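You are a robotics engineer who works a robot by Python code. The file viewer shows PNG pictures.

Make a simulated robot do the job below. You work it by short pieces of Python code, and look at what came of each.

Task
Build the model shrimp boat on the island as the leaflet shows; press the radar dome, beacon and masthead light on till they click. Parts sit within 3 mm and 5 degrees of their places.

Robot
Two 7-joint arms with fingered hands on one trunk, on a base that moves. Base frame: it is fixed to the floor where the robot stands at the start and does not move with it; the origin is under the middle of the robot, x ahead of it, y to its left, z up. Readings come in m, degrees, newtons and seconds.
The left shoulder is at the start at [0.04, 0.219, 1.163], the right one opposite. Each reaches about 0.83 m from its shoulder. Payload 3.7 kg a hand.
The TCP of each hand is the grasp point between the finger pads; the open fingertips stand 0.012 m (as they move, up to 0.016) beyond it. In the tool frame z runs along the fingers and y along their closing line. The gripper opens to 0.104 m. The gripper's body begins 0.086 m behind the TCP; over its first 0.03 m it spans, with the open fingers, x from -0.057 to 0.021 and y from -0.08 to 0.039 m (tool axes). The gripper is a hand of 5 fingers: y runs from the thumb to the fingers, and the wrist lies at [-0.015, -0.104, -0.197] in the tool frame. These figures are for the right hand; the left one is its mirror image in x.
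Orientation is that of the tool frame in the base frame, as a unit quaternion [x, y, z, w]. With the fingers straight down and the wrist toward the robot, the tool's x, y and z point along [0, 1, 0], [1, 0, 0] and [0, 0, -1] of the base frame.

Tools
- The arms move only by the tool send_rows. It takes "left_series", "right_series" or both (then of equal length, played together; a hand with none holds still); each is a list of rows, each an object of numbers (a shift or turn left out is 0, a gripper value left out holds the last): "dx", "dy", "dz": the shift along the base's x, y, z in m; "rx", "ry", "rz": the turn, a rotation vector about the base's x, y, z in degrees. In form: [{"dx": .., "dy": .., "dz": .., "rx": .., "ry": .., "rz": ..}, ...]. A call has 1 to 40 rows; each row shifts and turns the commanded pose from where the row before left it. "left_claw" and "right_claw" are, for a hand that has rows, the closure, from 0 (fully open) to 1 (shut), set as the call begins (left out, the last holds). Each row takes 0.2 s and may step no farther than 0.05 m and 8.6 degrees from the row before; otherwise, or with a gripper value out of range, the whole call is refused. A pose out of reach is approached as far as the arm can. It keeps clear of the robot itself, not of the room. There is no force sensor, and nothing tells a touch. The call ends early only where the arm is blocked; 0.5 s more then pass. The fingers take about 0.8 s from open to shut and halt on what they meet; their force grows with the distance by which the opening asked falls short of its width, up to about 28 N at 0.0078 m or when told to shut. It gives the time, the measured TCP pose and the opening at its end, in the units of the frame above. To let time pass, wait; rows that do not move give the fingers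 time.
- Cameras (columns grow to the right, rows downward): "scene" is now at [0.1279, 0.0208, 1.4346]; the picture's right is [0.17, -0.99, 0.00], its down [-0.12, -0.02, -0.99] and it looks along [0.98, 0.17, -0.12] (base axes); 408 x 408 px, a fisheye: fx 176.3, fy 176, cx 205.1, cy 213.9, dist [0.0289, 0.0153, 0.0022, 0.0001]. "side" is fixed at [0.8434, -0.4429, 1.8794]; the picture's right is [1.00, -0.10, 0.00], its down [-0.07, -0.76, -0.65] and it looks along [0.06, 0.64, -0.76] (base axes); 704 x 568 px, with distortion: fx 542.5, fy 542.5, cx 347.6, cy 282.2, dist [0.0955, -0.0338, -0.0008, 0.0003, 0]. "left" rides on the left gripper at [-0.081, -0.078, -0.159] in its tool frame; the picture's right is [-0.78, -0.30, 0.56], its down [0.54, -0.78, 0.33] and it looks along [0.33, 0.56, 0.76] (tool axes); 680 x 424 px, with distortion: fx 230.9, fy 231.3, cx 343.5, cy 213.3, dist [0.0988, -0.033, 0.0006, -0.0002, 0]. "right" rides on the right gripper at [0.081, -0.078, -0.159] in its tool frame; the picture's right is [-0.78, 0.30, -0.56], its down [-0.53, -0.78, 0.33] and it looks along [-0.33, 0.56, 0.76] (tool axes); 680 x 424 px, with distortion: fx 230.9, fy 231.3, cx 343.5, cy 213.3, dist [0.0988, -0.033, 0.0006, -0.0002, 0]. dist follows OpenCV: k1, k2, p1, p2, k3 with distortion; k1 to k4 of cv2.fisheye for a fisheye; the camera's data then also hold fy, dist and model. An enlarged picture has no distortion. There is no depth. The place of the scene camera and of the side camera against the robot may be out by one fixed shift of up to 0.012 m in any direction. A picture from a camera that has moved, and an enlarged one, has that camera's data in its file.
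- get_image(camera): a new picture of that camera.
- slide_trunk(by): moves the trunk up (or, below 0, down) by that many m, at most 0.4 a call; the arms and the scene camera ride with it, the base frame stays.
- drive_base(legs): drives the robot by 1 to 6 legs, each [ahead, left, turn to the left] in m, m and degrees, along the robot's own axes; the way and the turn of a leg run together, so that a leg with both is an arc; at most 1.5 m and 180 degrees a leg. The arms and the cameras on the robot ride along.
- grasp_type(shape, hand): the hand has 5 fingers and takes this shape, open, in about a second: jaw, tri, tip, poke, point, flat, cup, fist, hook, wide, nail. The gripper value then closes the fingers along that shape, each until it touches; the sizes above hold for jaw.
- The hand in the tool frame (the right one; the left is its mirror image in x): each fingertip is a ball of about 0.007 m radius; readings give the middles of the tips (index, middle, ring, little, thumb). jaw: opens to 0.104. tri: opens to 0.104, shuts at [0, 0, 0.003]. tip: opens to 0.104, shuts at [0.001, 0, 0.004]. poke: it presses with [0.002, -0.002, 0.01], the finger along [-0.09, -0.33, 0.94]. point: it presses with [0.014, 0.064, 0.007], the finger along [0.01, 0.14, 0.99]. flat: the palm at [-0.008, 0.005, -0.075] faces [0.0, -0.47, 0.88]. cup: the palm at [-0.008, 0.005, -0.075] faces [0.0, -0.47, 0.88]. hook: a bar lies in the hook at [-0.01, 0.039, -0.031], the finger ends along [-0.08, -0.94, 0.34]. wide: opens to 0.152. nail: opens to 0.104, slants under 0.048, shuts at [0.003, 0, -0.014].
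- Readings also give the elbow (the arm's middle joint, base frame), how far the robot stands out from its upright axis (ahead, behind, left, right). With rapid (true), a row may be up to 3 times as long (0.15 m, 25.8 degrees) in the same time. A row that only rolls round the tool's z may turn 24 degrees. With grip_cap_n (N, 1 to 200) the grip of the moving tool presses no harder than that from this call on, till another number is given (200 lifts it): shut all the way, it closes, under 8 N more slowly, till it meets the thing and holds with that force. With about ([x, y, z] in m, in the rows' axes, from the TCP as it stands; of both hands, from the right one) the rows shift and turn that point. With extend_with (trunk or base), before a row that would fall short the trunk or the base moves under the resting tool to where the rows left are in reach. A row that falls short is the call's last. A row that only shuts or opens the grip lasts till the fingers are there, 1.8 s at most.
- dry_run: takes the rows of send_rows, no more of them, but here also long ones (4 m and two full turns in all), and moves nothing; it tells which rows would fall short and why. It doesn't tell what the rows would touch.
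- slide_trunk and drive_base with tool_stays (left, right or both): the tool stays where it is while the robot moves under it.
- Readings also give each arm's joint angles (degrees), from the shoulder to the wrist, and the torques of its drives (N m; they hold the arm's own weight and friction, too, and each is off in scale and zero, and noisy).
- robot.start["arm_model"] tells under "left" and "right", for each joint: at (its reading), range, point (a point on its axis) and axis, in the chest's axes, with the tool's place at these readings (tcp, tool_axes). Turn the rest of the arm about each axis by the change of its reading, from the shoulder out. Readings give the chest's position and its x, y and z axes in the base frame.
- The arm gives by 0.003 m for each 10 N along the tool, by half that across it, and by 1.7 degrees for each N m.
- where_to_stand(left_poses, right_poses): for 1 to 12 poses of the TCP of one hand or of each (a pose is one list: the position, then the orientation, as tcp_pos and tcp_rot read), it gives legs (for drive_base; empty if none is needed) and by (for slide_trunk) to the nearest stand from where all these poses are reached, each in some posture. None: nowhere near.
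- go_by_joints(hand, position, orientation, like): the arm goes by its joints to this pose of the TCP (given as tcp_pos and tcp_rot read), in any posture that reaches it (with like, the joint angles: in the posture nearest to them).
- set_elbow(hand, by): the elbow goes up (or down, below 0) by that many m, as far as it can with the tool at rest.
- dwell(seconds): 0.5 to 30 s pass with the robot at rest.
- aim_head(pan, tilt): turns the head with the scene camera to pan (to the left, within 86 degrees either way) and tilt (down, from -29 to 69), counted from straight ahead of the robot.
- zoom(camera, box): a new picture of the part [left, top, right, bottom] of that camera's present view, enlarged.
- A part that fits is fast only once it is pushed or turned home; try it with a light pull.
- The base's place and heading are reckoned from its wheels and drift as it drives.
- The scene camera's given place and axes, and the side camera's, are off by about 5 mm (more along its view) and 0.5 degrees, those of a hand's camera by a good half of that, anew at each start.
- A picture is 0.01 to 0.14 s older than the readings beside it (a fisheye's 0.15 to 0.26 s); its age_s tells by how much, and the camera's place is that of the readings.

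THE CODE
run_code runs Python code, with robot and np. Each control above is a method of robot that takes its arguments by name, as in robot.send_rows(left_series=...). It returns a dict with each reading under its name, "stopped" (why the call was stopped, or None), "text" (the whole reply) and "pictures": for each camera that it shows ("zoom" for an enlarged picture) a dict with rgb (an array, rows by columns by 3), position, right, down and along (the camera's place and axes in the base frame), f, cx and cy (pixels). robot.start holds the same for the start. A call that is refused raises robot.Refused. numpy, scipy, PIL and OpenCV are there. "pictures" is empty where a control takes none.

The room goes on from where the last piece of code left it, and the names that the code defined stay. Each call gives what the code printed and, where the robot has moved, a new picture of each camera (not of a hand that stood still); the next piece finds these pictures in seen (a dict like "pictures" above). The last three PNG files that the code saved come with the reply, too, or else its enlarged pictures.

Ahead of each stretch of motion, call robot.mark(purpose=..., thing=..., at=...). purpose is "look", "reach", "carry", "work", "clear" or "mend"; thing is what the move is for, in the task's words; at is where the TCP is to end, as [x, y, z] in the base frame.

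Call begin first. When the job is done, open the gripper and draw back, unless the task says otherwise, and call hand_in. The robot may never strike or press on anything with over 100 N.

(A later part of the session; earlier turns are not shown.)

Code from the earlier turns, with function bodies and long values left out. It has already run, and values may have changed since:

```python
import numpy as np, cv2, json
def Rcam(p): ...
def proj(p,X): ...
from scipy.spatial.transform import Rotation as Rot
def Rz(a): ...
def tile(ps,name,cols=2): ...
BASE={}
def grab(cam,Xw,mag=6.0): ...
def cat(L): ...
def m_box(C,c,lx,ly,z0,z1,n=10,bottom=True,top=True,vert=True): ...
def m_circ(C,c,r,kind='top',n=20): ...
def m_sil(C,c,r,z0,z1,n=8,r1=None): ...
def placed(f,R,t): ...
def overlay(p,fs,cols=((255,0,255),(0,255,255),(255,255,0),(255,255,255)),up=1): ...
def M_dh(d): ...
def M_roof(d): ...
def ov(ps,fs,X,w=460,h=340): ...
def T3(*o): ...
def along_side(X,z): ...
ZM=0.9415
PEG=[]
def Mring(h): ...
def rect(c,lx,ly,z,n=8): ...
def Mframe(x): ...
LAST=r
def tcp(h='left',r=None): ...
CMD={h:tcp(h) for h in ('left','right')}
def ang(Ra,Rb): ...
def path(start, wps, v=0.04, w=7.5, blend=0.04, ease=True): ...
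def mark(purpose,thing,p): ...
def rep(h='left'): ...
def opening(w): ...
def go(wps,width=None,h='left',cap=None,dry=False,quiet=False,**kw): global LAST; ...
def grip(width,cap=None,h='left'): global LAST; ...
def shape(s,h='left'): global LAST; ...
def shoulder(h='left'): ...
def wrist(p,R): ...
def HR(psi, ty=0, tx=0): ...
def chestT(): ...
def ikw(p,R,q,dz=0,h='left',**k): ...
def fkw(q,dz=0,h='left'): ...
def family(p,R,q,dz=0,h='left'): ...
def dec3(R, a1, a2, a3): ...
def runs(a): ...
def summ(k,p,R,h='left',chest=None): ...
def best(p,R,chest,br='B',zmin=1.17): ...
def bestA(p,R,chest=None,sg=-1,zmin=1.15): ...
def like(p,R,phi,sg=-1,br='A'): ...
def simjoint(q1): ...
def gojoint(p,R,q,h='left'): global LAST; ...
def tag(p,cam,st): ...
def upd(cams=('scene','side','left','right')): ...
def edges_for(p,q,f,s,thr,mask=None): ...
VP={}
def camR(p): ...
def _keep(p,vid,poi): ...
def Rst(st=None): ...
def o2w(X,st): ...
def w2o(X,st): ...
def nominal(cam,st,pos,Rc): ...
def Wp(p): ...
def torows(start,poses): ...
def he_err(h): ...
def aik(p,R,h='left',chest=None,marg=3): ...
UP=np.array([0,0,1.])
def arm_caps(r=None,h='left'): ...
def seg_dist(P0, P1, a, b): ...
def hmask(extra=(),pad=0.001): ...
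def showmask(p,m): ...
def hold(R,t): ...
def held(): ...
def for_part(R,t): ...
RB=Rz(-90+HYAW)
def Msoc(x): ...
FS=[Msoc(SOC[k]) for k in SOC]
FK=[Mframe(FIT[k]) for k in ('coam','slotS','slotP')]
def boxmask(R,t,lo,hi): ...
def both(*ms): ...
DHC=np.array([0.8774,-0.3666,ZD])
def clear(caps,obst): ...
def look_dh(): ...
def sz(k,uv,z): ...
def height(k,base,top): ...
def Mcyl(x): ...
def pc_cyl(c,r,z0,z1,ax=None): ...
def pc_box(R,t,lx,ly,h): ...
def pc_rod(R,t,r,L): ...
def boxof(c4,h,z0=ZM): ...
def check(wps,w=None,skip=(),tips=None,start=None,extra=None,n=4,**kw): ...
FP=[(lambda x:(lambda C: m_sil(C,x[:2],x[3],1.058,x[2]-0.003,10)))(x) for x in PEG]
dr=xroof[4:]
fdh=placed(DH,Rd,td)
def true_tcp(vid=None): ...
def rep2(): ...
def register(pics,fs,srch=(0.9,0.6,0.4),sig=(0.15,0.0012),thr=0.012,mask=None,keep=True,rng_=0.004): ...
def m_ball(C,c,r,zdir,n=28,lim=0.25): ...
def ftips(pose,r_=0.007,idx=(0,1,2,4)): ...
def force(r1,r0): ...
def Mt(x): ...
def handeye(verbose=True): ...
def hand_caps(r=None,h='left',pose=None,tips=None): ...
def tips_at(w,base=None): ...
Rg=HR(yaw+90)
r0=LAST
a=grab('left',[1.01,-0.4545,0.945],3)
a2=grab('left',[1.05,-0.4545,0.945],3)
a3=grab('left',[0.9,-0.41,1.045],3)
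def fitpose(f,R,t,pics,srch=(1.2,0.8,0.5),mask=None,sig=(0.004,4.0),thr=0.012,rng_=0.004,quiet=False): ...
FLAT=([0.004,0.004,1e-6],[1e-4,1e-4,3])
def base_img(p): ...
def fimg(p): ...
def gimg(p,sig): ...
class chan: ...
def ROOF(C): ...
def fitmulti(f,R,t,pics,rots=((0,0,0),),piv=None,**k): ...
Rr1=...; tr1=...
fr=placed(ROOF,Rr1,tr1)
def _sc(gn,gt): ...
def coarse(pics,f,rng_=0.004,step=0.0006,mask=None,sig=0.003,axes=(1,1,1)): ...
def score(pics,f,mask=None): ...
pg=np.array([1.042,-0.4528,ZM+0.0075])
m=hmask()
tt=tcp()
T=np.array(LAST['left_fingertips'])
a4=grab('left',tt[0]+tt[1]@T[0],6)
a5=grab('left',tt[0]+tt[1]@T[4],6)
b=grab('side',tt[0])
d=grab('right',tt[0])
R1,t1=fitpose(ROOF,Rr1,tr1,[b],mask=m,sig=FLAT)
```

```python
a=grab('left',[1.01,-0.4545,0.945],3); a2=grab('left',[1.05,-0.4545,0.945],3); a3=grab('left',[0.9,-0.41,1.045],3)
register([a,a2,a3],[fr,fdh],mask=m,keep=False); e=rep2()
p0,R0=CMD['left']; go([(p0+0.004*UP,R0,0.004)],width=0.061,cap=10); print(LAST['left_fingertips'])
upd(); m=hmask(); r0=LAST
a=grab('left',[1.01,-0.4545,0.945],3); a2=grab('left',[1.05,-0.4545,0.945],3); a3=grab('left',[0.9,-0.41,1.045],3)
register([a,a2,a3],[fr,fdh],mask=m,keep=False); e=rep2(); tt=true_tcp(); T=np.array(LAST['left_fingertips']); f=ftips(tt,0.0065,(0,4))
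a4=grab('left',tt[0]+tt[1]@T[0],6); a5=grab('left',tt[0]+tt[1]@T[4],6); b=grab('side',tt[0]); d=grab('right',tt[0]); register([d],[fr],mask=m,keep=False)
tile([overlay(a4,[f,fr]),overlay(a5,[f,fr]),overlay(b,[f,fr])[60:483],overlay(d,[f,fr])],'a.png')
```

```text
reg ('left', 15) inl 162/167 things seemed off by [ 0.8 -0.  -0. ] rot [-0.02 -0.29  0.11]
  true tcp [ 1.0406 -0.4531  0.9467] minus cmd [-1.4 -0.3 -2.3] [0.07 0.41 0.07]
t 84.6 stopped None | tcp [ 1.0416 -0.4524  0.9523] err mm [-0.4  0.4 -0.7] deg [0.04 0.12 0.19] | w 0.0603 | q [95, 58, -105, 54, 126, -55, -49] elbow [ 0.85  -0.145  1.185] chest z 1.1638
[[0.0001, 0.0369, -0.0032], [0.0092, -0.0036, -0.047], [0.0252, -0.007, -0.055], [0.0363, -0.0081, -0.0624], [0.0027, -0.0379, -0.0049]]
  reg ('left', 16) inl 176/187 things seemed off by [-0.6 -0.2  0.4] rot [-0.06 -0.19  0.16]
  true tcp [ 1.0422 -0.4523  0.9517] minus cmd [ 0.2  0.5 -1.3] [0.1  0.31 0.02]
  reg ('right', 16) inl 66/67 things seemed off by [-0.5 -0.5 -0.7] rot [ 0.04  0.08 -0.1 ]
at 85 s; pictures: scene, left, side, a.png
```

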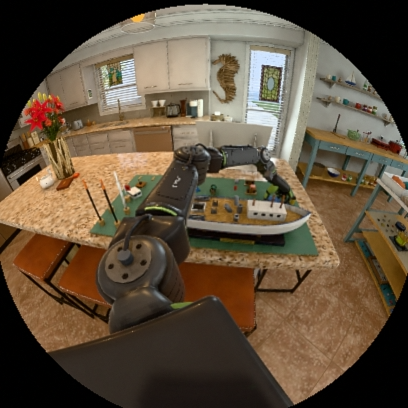

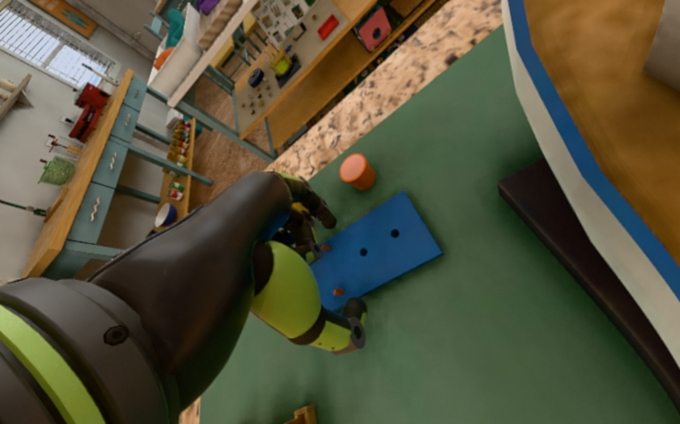

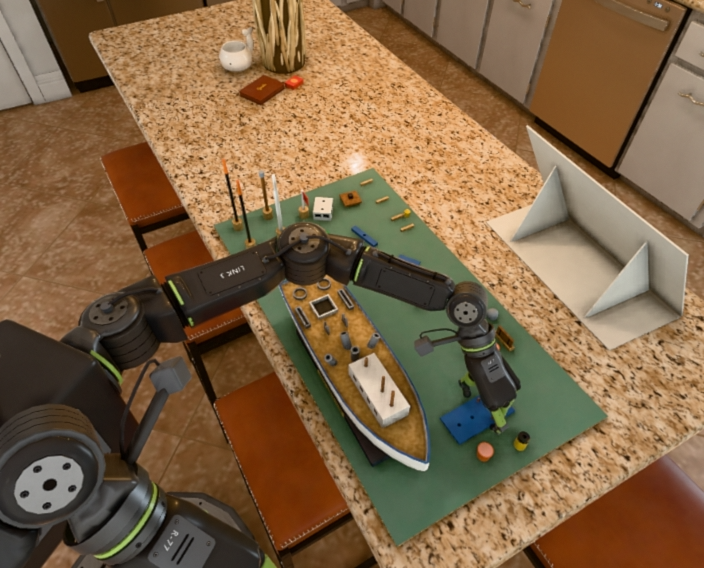

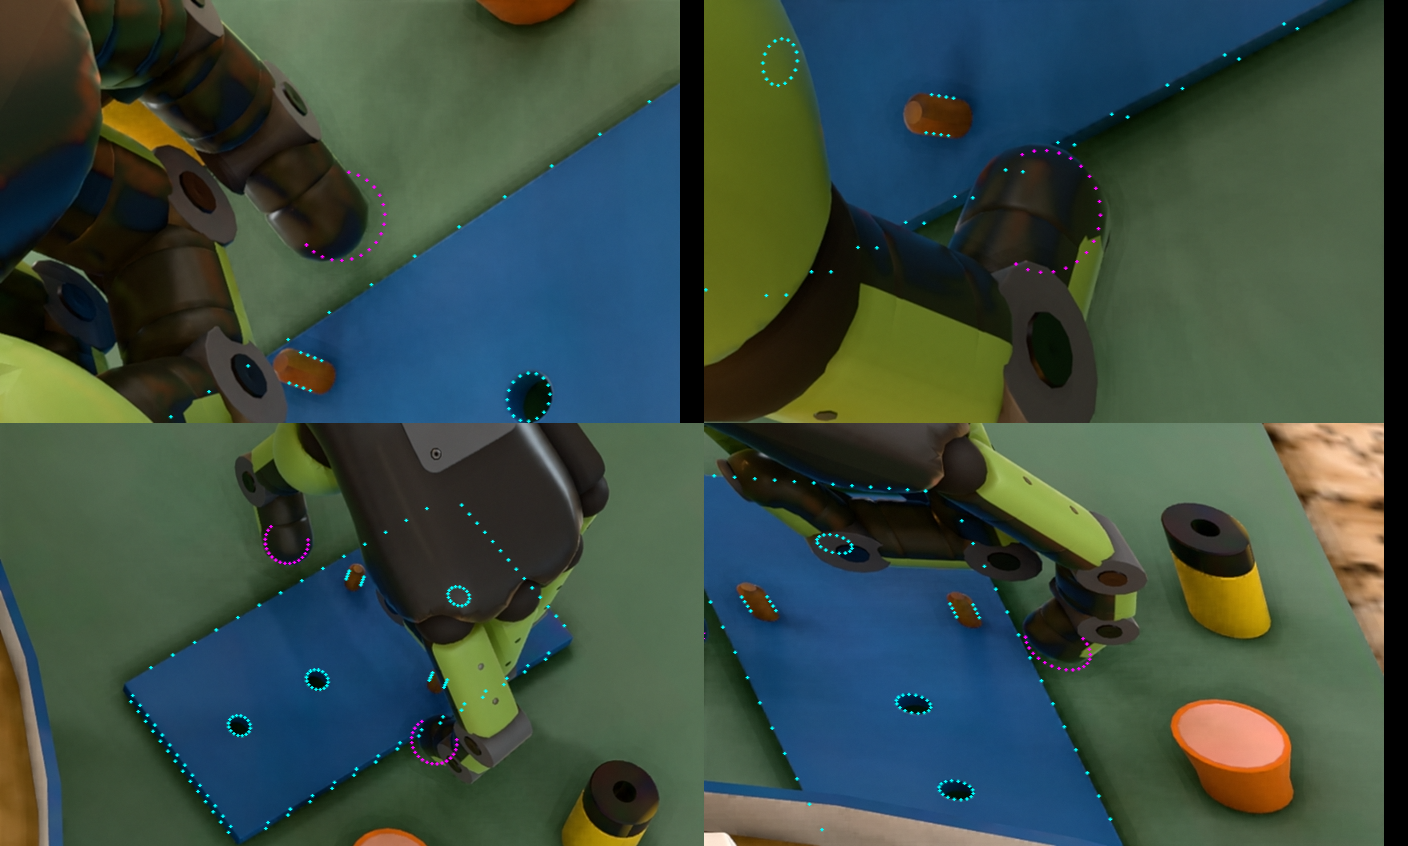

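```python
p0,R0=CMD['left']
go([(p0+[0,-0.0008,-0.0025],R0,0.002),(p0+[0,-0.0008,-0.0105],R0,0.003)]); force(LAST,r0); print(LAST['left_fingertips'])
grip(0.051,cap=10); force(LAST,r0); upd(); m=hmask(); tt=tcp(); T=np.array(LAST['left_fingertips'])
a4=grab('left',tt[0]+tt[1]@T[0],6); a5=grab('left',tt[0]+tt[1]@T[4],6); b=grab('side',tt[0]); d=grab('right',tt[0])
a=grab('left',[1.01,-0.4545,0.945],3); a2=grab('left',[1.05,-0.4545,0.945],3); a3=grab('left',[0.9,-0.41,1.045],3)
register([a3],[fdh],mask=m,keep=False,rng_=0.002)
R1,t1=fitpose(ROOF,Rr1,tr1,[b,a,a2],mask=m,sig=(0.003,2))
tile([a4,a5,overlay(b,[placed(ROOF,R1,t1)])[60:483],d],'a.png')
```

```text
t 86.0 stopped None | tcp [ 1.0422 -0.4529  0.9459] err mm [0.2 0.7 3.4] deg [0.04 0.12 0.19] | w 0.0604 | q [94, 58, -105, 54, 126, -55, -50] elbow [ 0.849 -0.146  1.179] chest z 1.1629
  dtorque [-2.91 -0.42 -1.03 -0.22 -0.27 -0.22  0.03] force on hand ~ [-1.1  1.6  5.5]
[[0.0001, 0.0369, -0.0032], [0.0092, -0.0036, -0.047], [0.0252, -0.007, -0.055], [0.0363, -0.0081, -0.0624], [0.0, -0.0376, -0.0061]]
t 87.1 stopped None | tcp [ 1.0408 -0.4529  0.9429] err mm [-1.2  0.7  0.4] deg [0.04 0.12 0.19] | w 0.055 | q [93, 58, -105, 54, 126, -54, -50] elbow [ 0.849 -0.145  1.177] chest z 1.1629
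tips [[0.0002, 0.0311, -0.0078], [0.009, -0.0028, -0.0541], [0.0229, -0.0067, -0.0613], [0.036, -0.0082, -0.067], [-0.001, -0.0333, -0.0104]]
  dtorque [-1.17  0.66 -0.42 -0.04 -0.1  -0.01 -0.17] force on hand ~ [-0.2 -0.8  1.5]
  reg ('left', 17) inl 4/4 things seemed off by [-0.2  0.2  0. ] rot [ 0.    0.   -0.01]
  fit: [('side', 78, 82, 0.13), ('left', 77, 79, 0.07), ('left', 76, 78, 0.08)]
  pose [ 1.0417 -0.4527  0.9418] moved [0.1 0.2 0.2] [ 0.38 -0.72  0.43] | yaw -177.74 up [-0.72 -0.38]
at 87 s; pictures: scene, left, side, a.png
```

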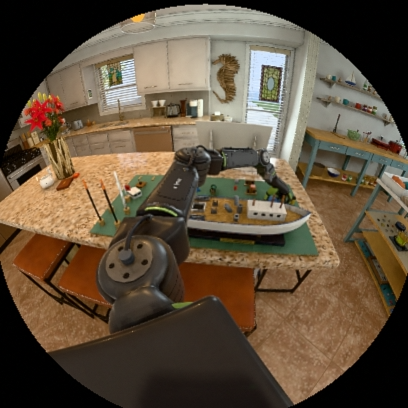

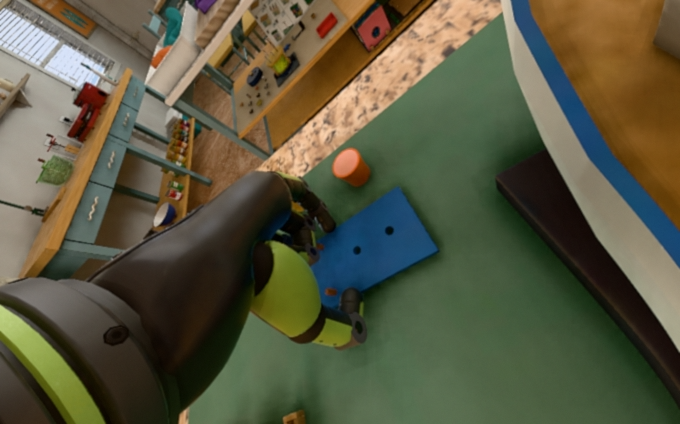

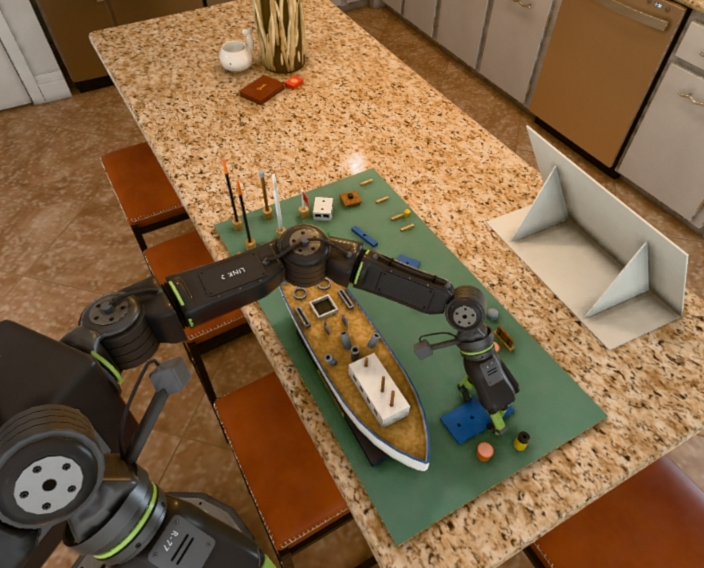

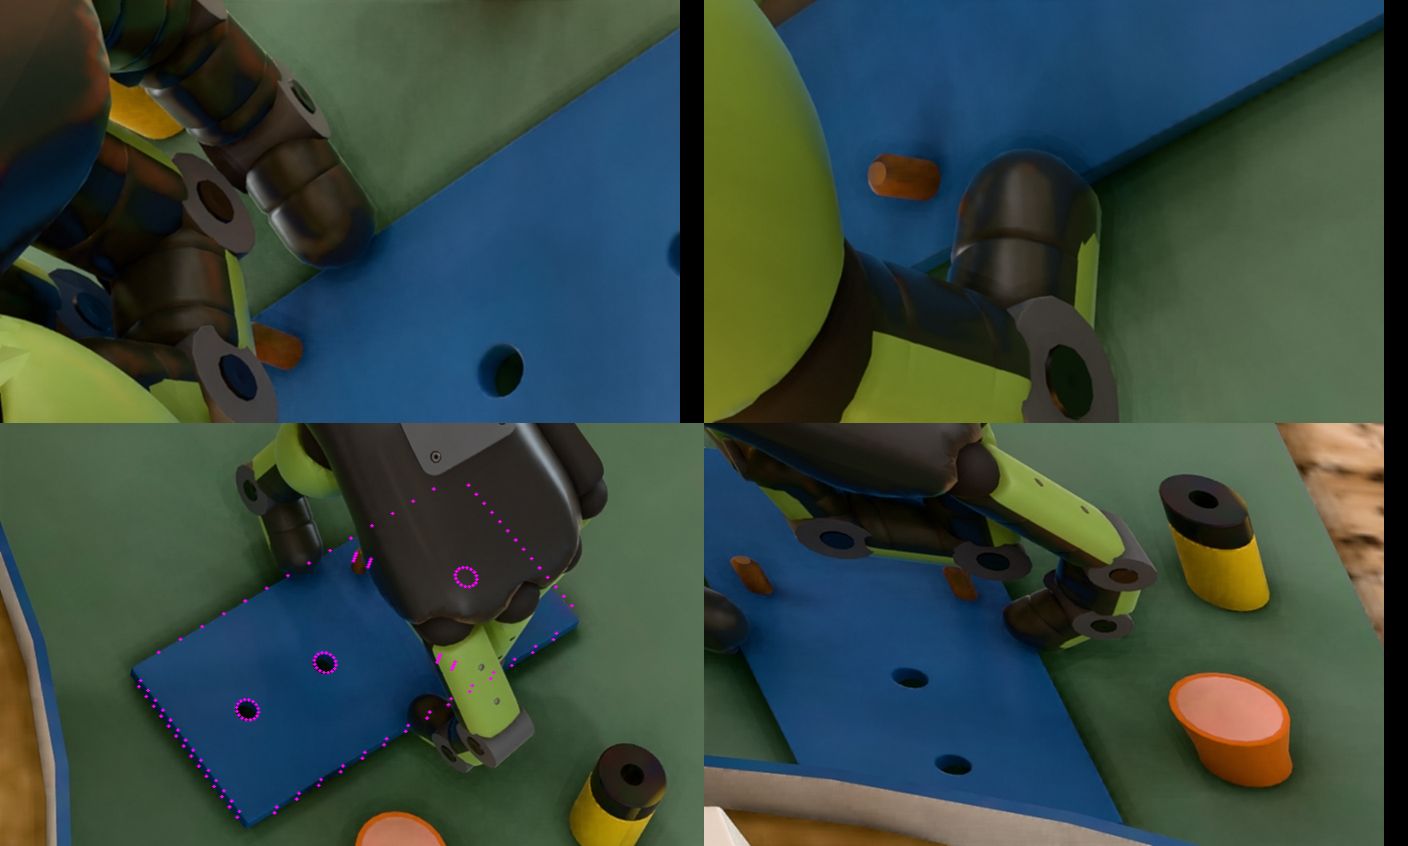

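```python
p0,R0=CMD['left']; hold(R1,t1)
go([(p0+0.008*UP,R0,0.004)]); force(LAST,r0); print(LAST['left_fingertips']); upd(); m=hmask(); tt=tcp(); T=np.array(LAST['left_fingertips'])
a4=grab('left',tt[0]+tt[1]@T[0],6); a5=grab('left',tt[0]+tt[1]@T[4],6); b=grab('side',tt[0]); d=grab('right',tt[0])
tile([a4,a5,overlay(b,[placed(ROOF,R1,t1)])[60:483],d],'a.png')
```

```text
t 88.2 stopped None | tcp [ 1.0435 -0.4553  0.9513] err mm [ 1.5 -1.7  0.8] deg [0.04 0.12 0.19] | w 0.0547 | q [94, 58, -104, 54, 126, -55, -49] elbow [ 0.849 -0.147  1.181] chest z 1.1632
  dtorque [-0.4  -0.44  0.38 -0.15  0.07 -0.07 -0.07] force on hand ~ [-0.4  1.   0.7]
[[-0.0012, 0.032, -0.009], [0.0083, -0.002, -0.0581], [0.0245, -0.0051, -0.0651], [0.0367, -0.0055, -0.0702], [-0.0009, -0.0317, -0.0097]]
at 88 s; pictures: scene, left, side, a.png
```

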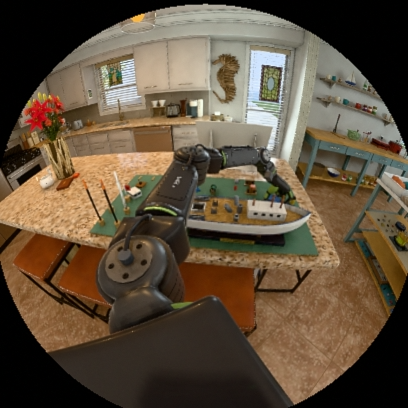

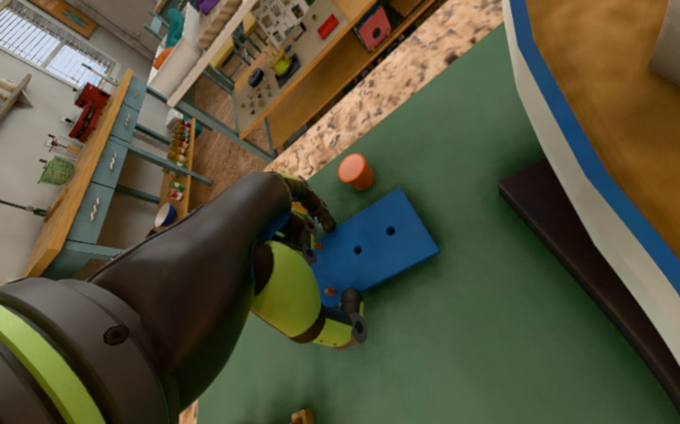

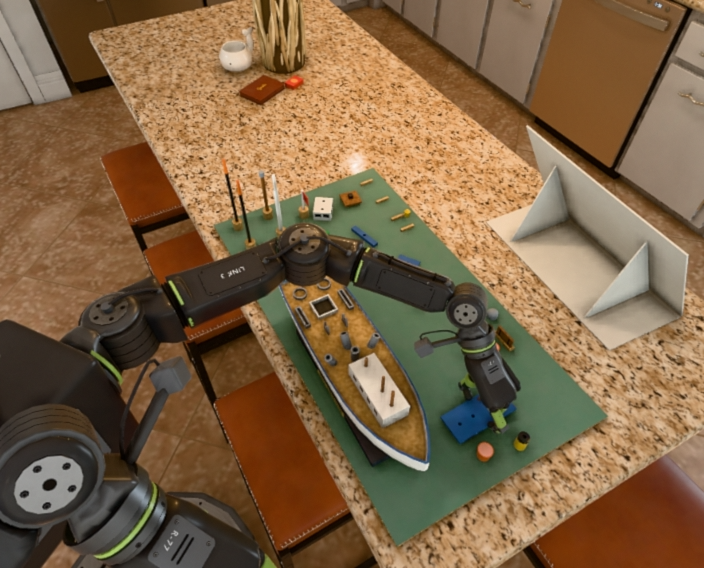

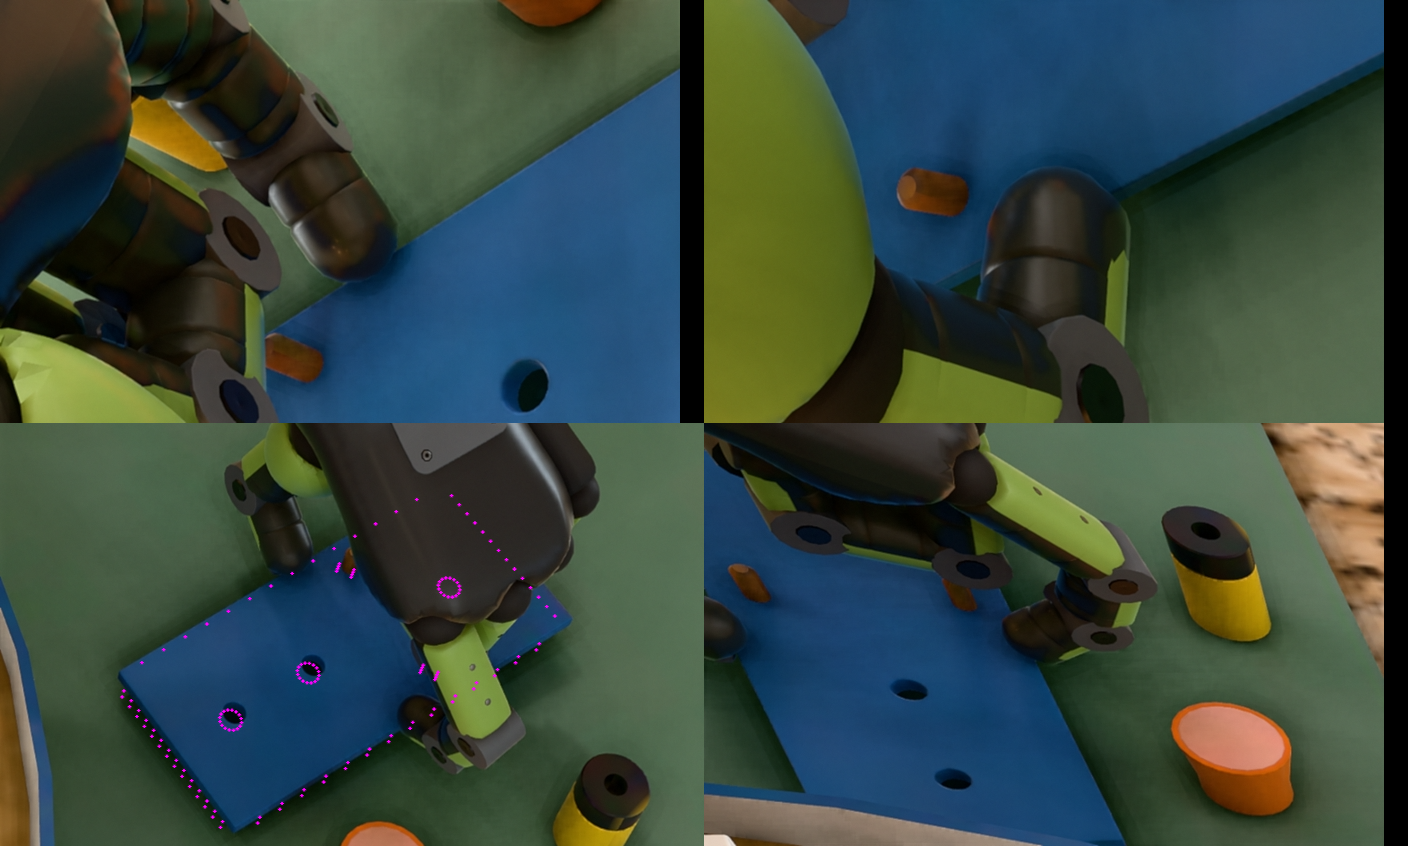

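```python
a=grab('left',[1.01,-0.4545,0.95],3); a2=grab('left',[1.05,-0.4545,0.95],3); a3=grab('left',[0.9,-0.41,1.045],3)
register([a3],[fdh],mask=m,keep=False,rng_=0.002)
R2,t2=fitmulti(ROOF,*held(),[b,a,a2,d],rots=[(0,w,0) for w in (0,-2,-4)],mask=m,sig=(0.003,3))
tile([overlay(p,[placed(ROOF,R2,t2)])[:423] for p in (a,d)],'a.png')
```

```text
reg ('left', 18) inl 6/6 things seemed off by [-0.1  0.1  0. ] rot [ 0.  0. -0.]
  scores [0.67, 0.67, 0.67]
  fit: [('side', 82, 83, 0.06), ('left', 82, 82, 0.06), ('left', 81, 81, 0.06), ('right', 11, 39, 0.54)]
  pose [ 1.0417 -0.4535  0.9487] moved [-0. -0.  0.] [ 0. -0. -0.] | yaw -178.13 up [-1.97 -0.79]
at 88 s; pictures: a.png
```

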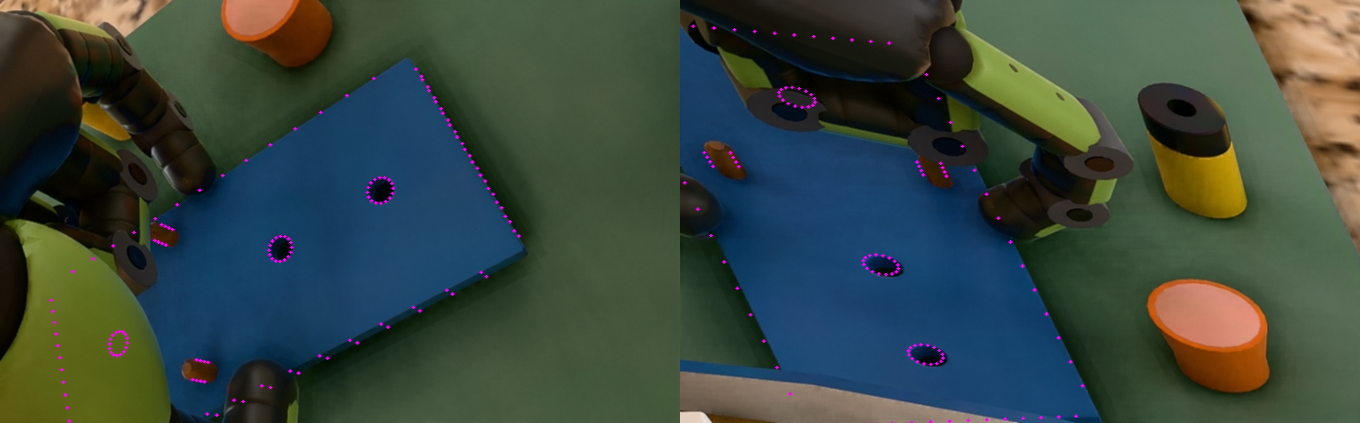

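```python
hold(R2,t2); RC=DHC+[0,0,0.0312]
ph,Rh=for_part(RB,[RC[0],RC[1],1.1008+0.008]); p0,R0=CMD['left']; pe,_=for_part(RB,RC)
wp=[(p0+[0,0,0.03],R0,0.015),(p0+[-0.01,0.005,0.12],Rz(10)@R0,0.028),(np.array([0.98,-0.42,ph[2]+0.018]),Rz(50)@R0,0.028),(ph+[0.012,0,0.016],Rh,0.028),(ph,Rh,0.01)]
check(wp,skip=('roof',),w=None); check([(pe,Rh)],start=(ph,Rh),skip=('roof',))
r=go(wp+[(pe,Rh)],dry=True,w=6)
if 'every row' in r['text']:
    mark('carry','deck roof',pe); go(wp,w=6); print(LAST['left_fingertips'])
def look_roof(rots=((0,0,0),),z=None):
    upd(); R1,t1=held(); m=hmask(); mb=both(m,boxmask(R1,t1,[-0.067,-0.032,-0.004],[0.067,0.032,0.008]))
    a=grab('left',t1+[0,-0.035,0],3); a2=grab('left',[0.877,-0.41,1.05],3); c2=grab('scene',[0.877,-0.3,1.04]); c=grab('scene',t1); b=grab('side',t1+[0,-0.01,0])
    register([a2,a],FP+[fdh],mask=mb); register([c,c2],FP+FS+[fdh],mask=mb)
    R2,t2=fitmulti(ROOF,R1,t1,[a,b,c],rots=rots,mask=m,sig=(0.003,3))
    for k in range(3): print('  hole-peg mm',(1000*(t2+R2@[dr[5-k],0,0]-PEG[k][:3])).round(1))
    tile([overlay(p,[placed(ROOF,R2,t2)]+FP)[:423] for p in (a,c)],'a.png'); return R2,t2
R2,t2=look_roof([(w,0,0) for w in (-3,0,3,6)])
```

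```text
clearances mm (pose/32,capsule): [('basA', 24, 0, 1), ('funnel', 27, 0, 0), ('peg2', 28, 26, 12), ('peg3', 39, 25, 12)]
  clearances mm (pose/6,capsule): [('dh', 4, 5, 12), ('peg1', 11, 5, 6), ('peg2', 12, 5, 3), ('rim', 28, 5, 12)]
24 every row is in reach
left 
t 93.1 stopped None | tcp [ 0.8776 -0.3661  1.1102] err mm [ 0.2  0.1 -0.4] deg [ 0.12 -0.05 -0.19] | w 0.0547 | q [141, 67, -122, 121, 76, -100, 99] elbow [ 0.821 -0.062  1.271] chest z 1.1631
[[-0.0012, 0.032, -0.009], [0.0083, -0.002, -0.0581], [0.0245, -0.0051, -0.0651], [0.0367, -0.0055, -0.0702], [-0.0009, -0.0317, -0.0097]]
  reg ('left', 19) inl 52/62 things seemed off by [0.5 0.6 0.1] rot [ 0.02 -0.07 -0.04]
  reg ('scene', 19) inl 512/528 things seemed off by [-0.3 -0.2 -0.1] rot [-0.   -0.02  0.  ]
  scores [0.41, 0.5, 0.5, 0.5]
  fit: [('left', 62, 76, 0.18), ('side', 54, 72, 0.17), ('scene', 53, 79, 0.35)]
  pose [ 0.8797 -0.3671  1.1062] moved [ 0.1  0.  -0. ] [-0.03 -0.07 -0.08] | yaw -90.61 up [-1.64 -2.8 ]
  hole-peg mm [ 2.5 -0.5 29.5]
  hole-peg mm [ 2.3 -0.3  4.9]
  hole-peg mm [ 2.2 -0.3  3.3]
at 93 s; pictures: scene, left, side, a.png
```

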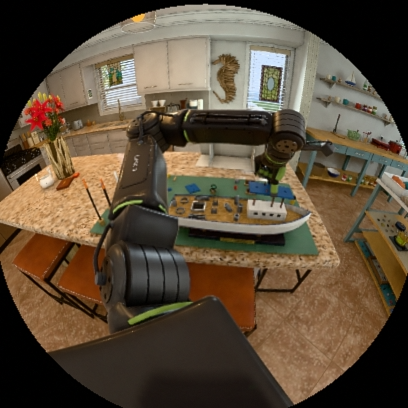

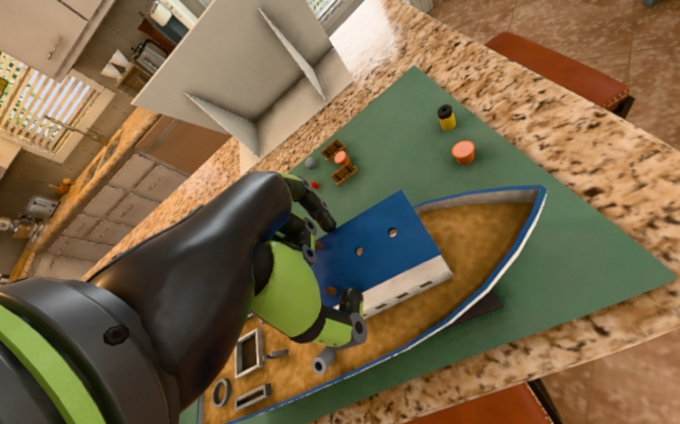

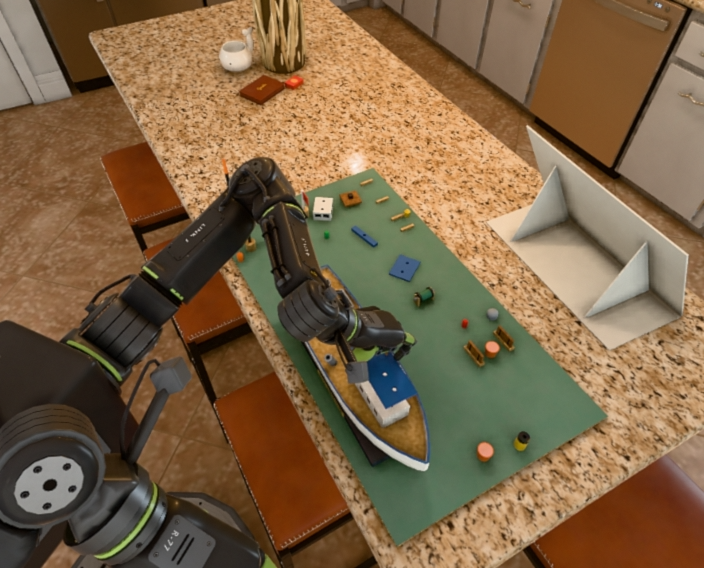

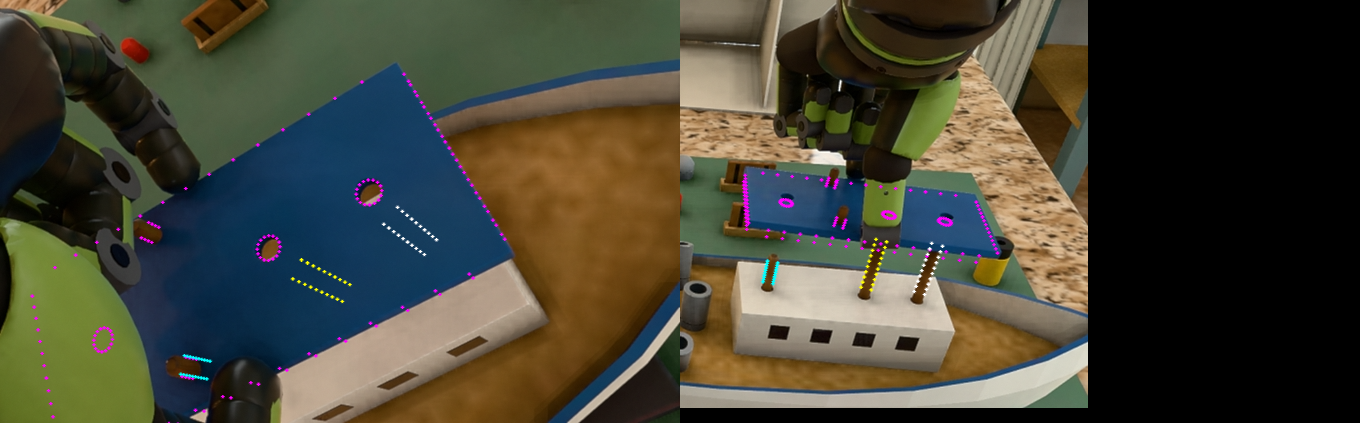

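```python
def ROOFH(C):
    L=[m_circ(C,(x,0,dr[2]),dr[6],'hole',24) for x in dr[3:6]]
    for s in (1,-1): L.append(m_sil(C,(dr[7],s*dr[8]),dr[9],dr[2]+0.001,dr[2]+0.007,6))
    P,T,v=m_box(C,(0,0),dr[0],dr[1],0,dr[2],10,vert=False,bottom=False)
    far=((np.abs(np.abs(P[:,0])-dr[0]/2)<1e-6)&(np.sign(P[:,0])*C[0]<dr[0]/2))|((np.abs(np.abs(P[:,1])-dr[1]/2)<1e-6)&(np.sign(P[:,1])*C[1]<dr[1]/2))
    return cat(L+[(P,T,far)])
def look_roof(rots=((0,0,0),),new=True):
    if new: upd()
    R1,t1=held(); m=hmask(); mb=both(m,boxmask(R1,t1,[-0.067,-0.032,-0.004],[0.067,0.032,0.008]))
    a=grab('left',t1+[0,-0.035,0],3); a2=grab('left',[0.877,-0.41,1.05],3); c2=grab('scene',[0.877,-0.3,1.04]); c=grab('scene',t1); b=grab('side',t1+[0,-0.01,0]); a3=grab('left',[0.85,-0.24,1.04],3)
    register([a2,a,a3],FP+[fdh]+FS+FK,mask=mb); register([c,c2],FP+FS+[fdh],mask=mb)
    R2,t2=fitmulti(ROOFH,R1,t1,[a,b,c],rots=rots,mask=m,sig=(0.003,3))
    R2,t2=fitpose(ROOF,R2,t2,[a,b,c],mask=m,sig=(0.003,3),rng_=0,srch=(0.5,0.4))
    for k in range(3): print('  hole-peg mm',(1000*(t2+R2@[dr[5-k],0,0]-PEG[k][:3])).round(1))
    tile([overlay(p,[placed(ROOF,R2,t2)]+FP)[:423] for p in (a,c,b)],'a.png'); return R2,t2
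R2,t2=look_roof([(w,0,0) for w in (-2,0,2)],new=False)
```

```text
reg ('left', 19) inl 124/133 things seemed off by [0.3 0.5 1.2] rot [ 0.07 -0.04 -0.05]
  reg ('scene', 19) inl 505/525 things seemed off by [-0.3 -0.2 -0.1] rot [-0.01 -0.02  0.01]
  scores [0.42, 0.45, 0.45]
  fit: [('left', 46, 54, 0.12), ('side', 42, 53, 0.19), ('scene', 39, 53, 0.23)]
  pose [ 0.8796 -0.3672  1.1064] moved [ 0.   0.1 -0.1] [ 0.22 -0.24  0.12] | yaw -91.04 up [-0.53 -2.81]
  fit: [('left', 75, 77, 0.18), ('side', 57, 71, 0.13), ('scene', 50, 80, 0.51)]
  pose [ 0.8795 -0.3671  1.1061] moved [-0.   0.1 -0.4] [-0.21 -0.18  0.43] | yaw -90.61 up [-0.69 -2.6 ]
  hole-peg mm [ 2.3 -0.5 29.2]
  hole-peg mm [ 2.1 -0.3  4.8]
  hole-peg mm [ 2.  -0.3  3.3]
at 93 s; pictures: a.png
```

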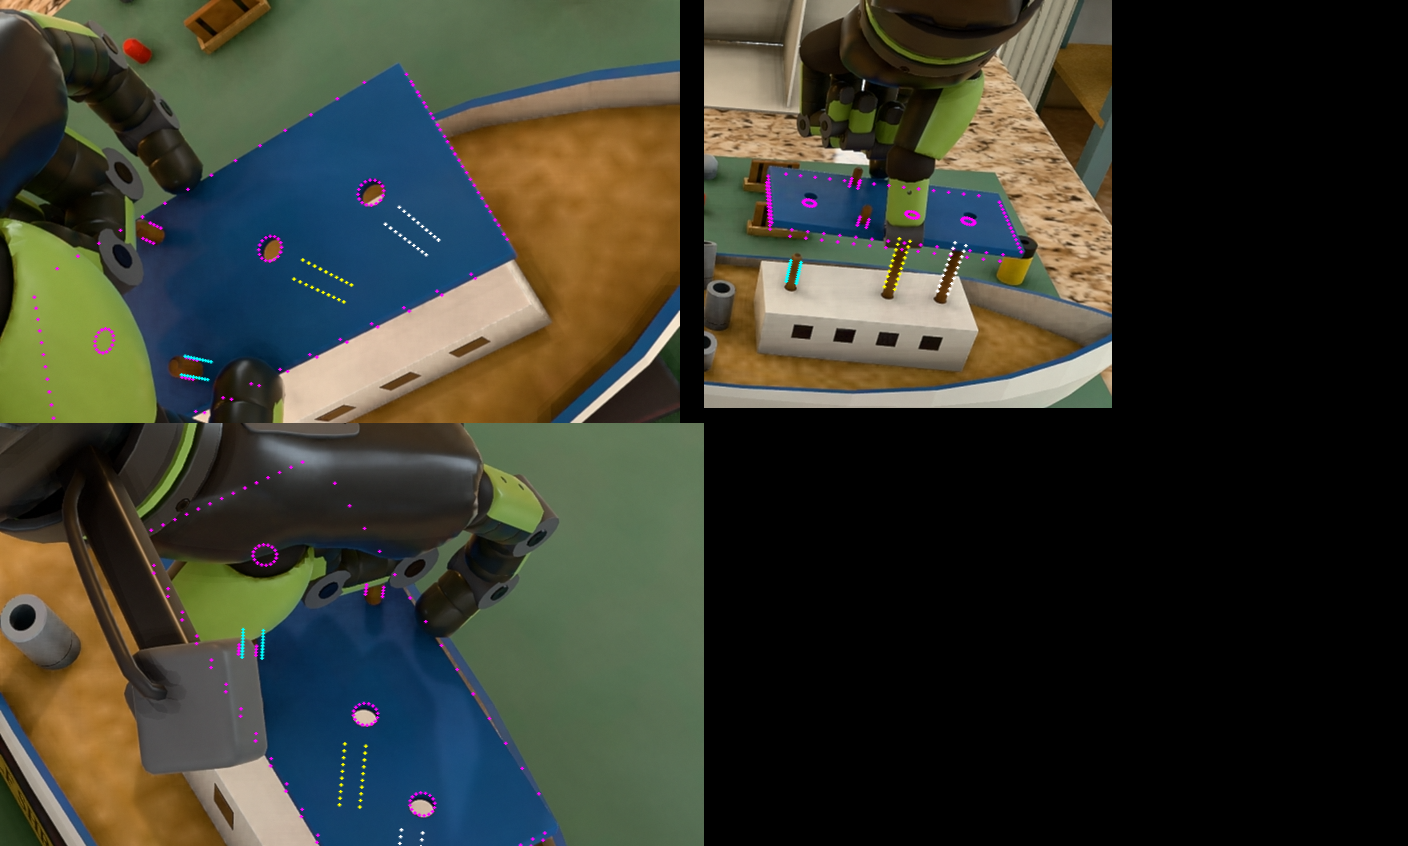

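```python
LAST=robot.dwell(seconds=0.5); rep()
R2,t2=look_roof([(w,0,0) for w in (-2,0,2)])
```

```text
t 93.6 stopped None | tcp [ 0.8776 -0.366   1.1102] err mm [ 0.1  0.3 -0.4] deg [ 0.12 -0.05 -0.19] | w 0.0547 | q [141, 67, -122, 121, 76, -100, 99] elbow [ 0.821 -0.062  1.271] chest z 1.1631
  reg ('left', 20) inl 125/137 things seemed off by [0.3 0.4 1.2] rot [ 0.08 -0.08 -0.06]
  reg ('scene', 20) inl 513/527 things seemed off by [-0.4 -0.2 -0. ] rot [-0.01 -0.03  0.01]
  scores [0.46, 0.68, 0.68]
  fit: [('left', 55, 63, 0.11), ('side', 39, 53, 0.23), ('scene', 89, 89, 0.11)]
  pose [ 0.8789 -0.3673  1.1074] moved [ 0.  0. -0.] [-0.01 -0.06 -0.03] | yaw -90.47 up [ 0.25 -3.45]
  fit: [('left', 70, 76, 0.12), ('side', 57, 72, 0.14), ('scene', 105, 117, 0.22)]
  pose [ 0.8791 -0.3671  1.1072] moved [ 0.1  0.1 -0.2] [-0.15 -0.07  0.  ] | yaw -90.46 up [ 0.18 -3.3 ]
  hole-peg mm [ 1.7 -0.5 30.8]
  hole-peg mm [ 1.7 -0.3  5.7]
  hole-peg mm [ 1.6 -0.3  3.9]
at 94 s; pictures: scene, side, a.png
```

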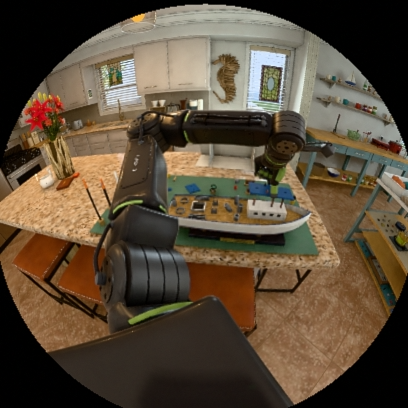

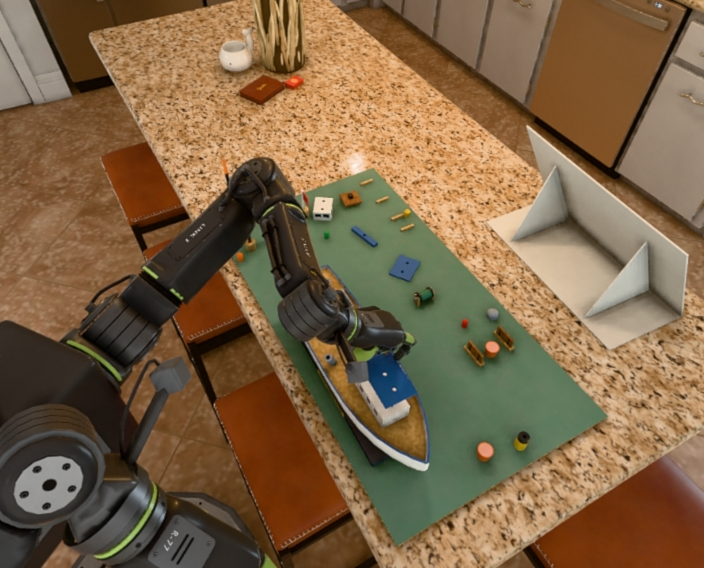

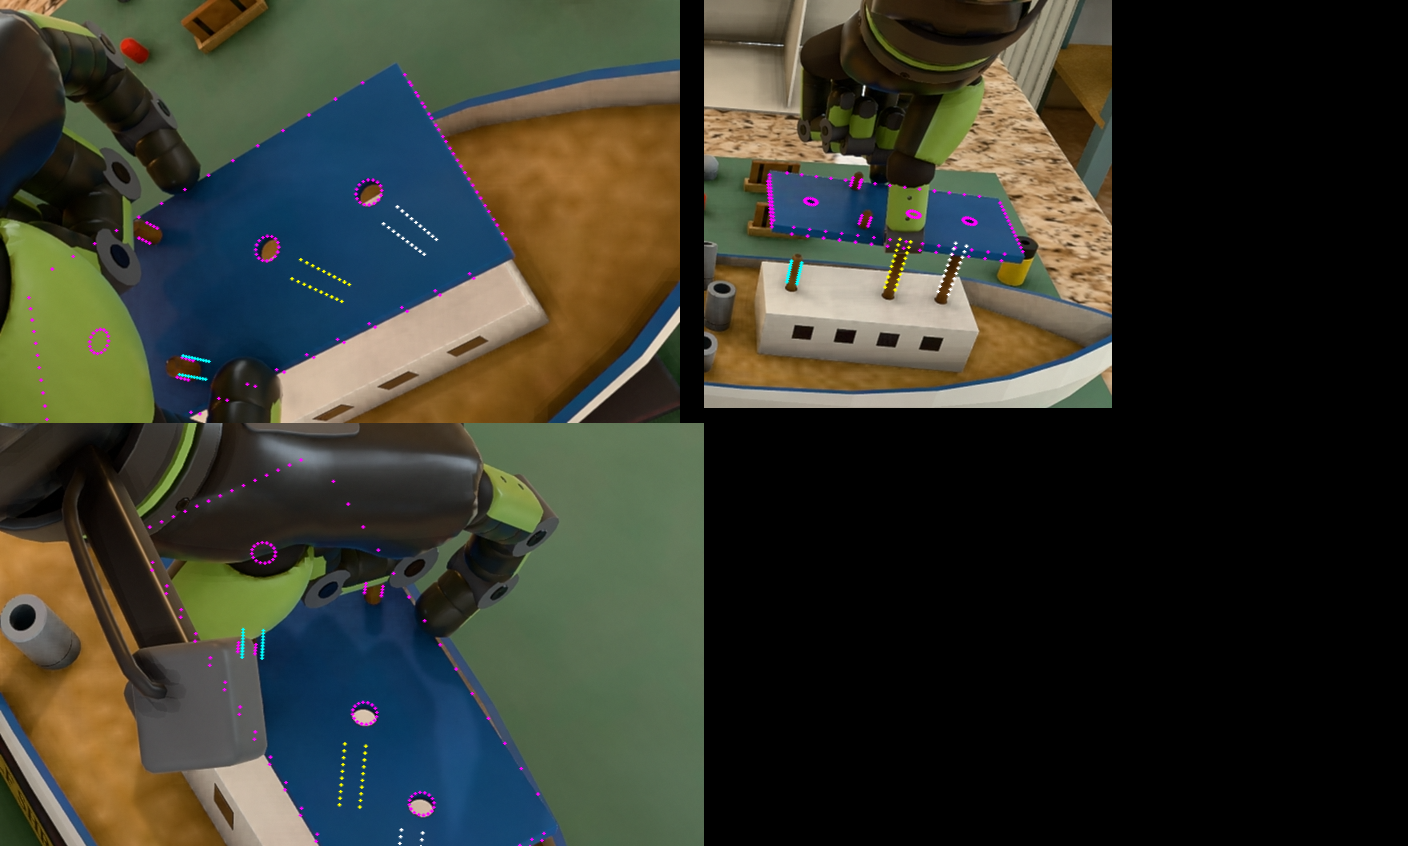

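```python
def go(wps,width=None,h='left',cap=None,dry=False,quiet=False,settle=1,**kw):
    global LAST
    poses=path(CMD[h],wps,**kw); rows=torows(CMD[h],poses)
    if dry:
        r=robot.dry_run(**{h+'_series':rows}); print(len(rows),r['text'].split('fingertips at')[0][:500].replace('\nleft ','')); return 'every row' in r['text']
    rows+=[{'dx':0.0}]*settle; assert len(rows)<=40,len(rows)
    a={h+'_series':rows}
    if width is not None: a[h+'_claw']=opening(width)
    if cap is not None: a['grip_cap_n']=cap
    LAST=robot.send_rows(**a); CMD[h]=poses[-1]
    if not quiet or LAST['stopped']: rep(h)
    if LAST['stopped']: print(LAST['text'][:600])
    return LAST
hold(R2,t2); ph,Rh=for_part(RB,[RC[0],RC[1],1.1008+0.0022])
go([(ph,Rh,0.003)],w=2); R2,t2=look_roof([(w,0,0) for w in (-1,1)])
```

```text
t 94.8 stopped None | tcp [ 0.875 -0.367  1.107] err mm [-0.7 -1.5  0.6] deg [ 0.24  0.17 -0.2 ] | w 0.0547 | q [141, 69, -121, 123, 75, -99, 100] elbow [ 0.817 -0.052  1.266] chest z 1.1631
  reg ('left', 21) inl 103/105 things seemed off by [-0.3 -0.   0. ] rot [ 1.5  -0.24  0.21]
  reg ('scene', 21) inl 508/528 things seemed off by [-0.1 -0.3 -0.1] rot [-0.02 -0.07  0.01]
  scores [0.46, 0.45]
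  fit: [('left', 42, 58, 0.2), ('side', 11, 23, 0.32), ('scene', 57, 86, 0.36)]
  pose [ 0.8755 -0.3658  1.106 ] moved [-0.1  0.1  0.1] [0.03 0.01 0.11] | yaw -88.66 up [ 1.13 -0.98]
  fit: [('left', 37, 54, 0.23), ('side', 28, 38, 0.2), ('scene', 75, 121, 0.5)]
  pose [ 0.8761 -0.3659  1.1054] moved [ 0.7 -0.  -0.6] [-0.74 -1.06 -1.1 ] | yaw -89.74 up [ 0.06 -0.24]
  hole-peg mm [-1.7  0.8 26.7]
  hole-peg mm [-1.1  0.9  4.6]
  hole-peg mm [-0.8  0.9  4.4]
at 95 s; pictures: scene, left, side, a.png
```

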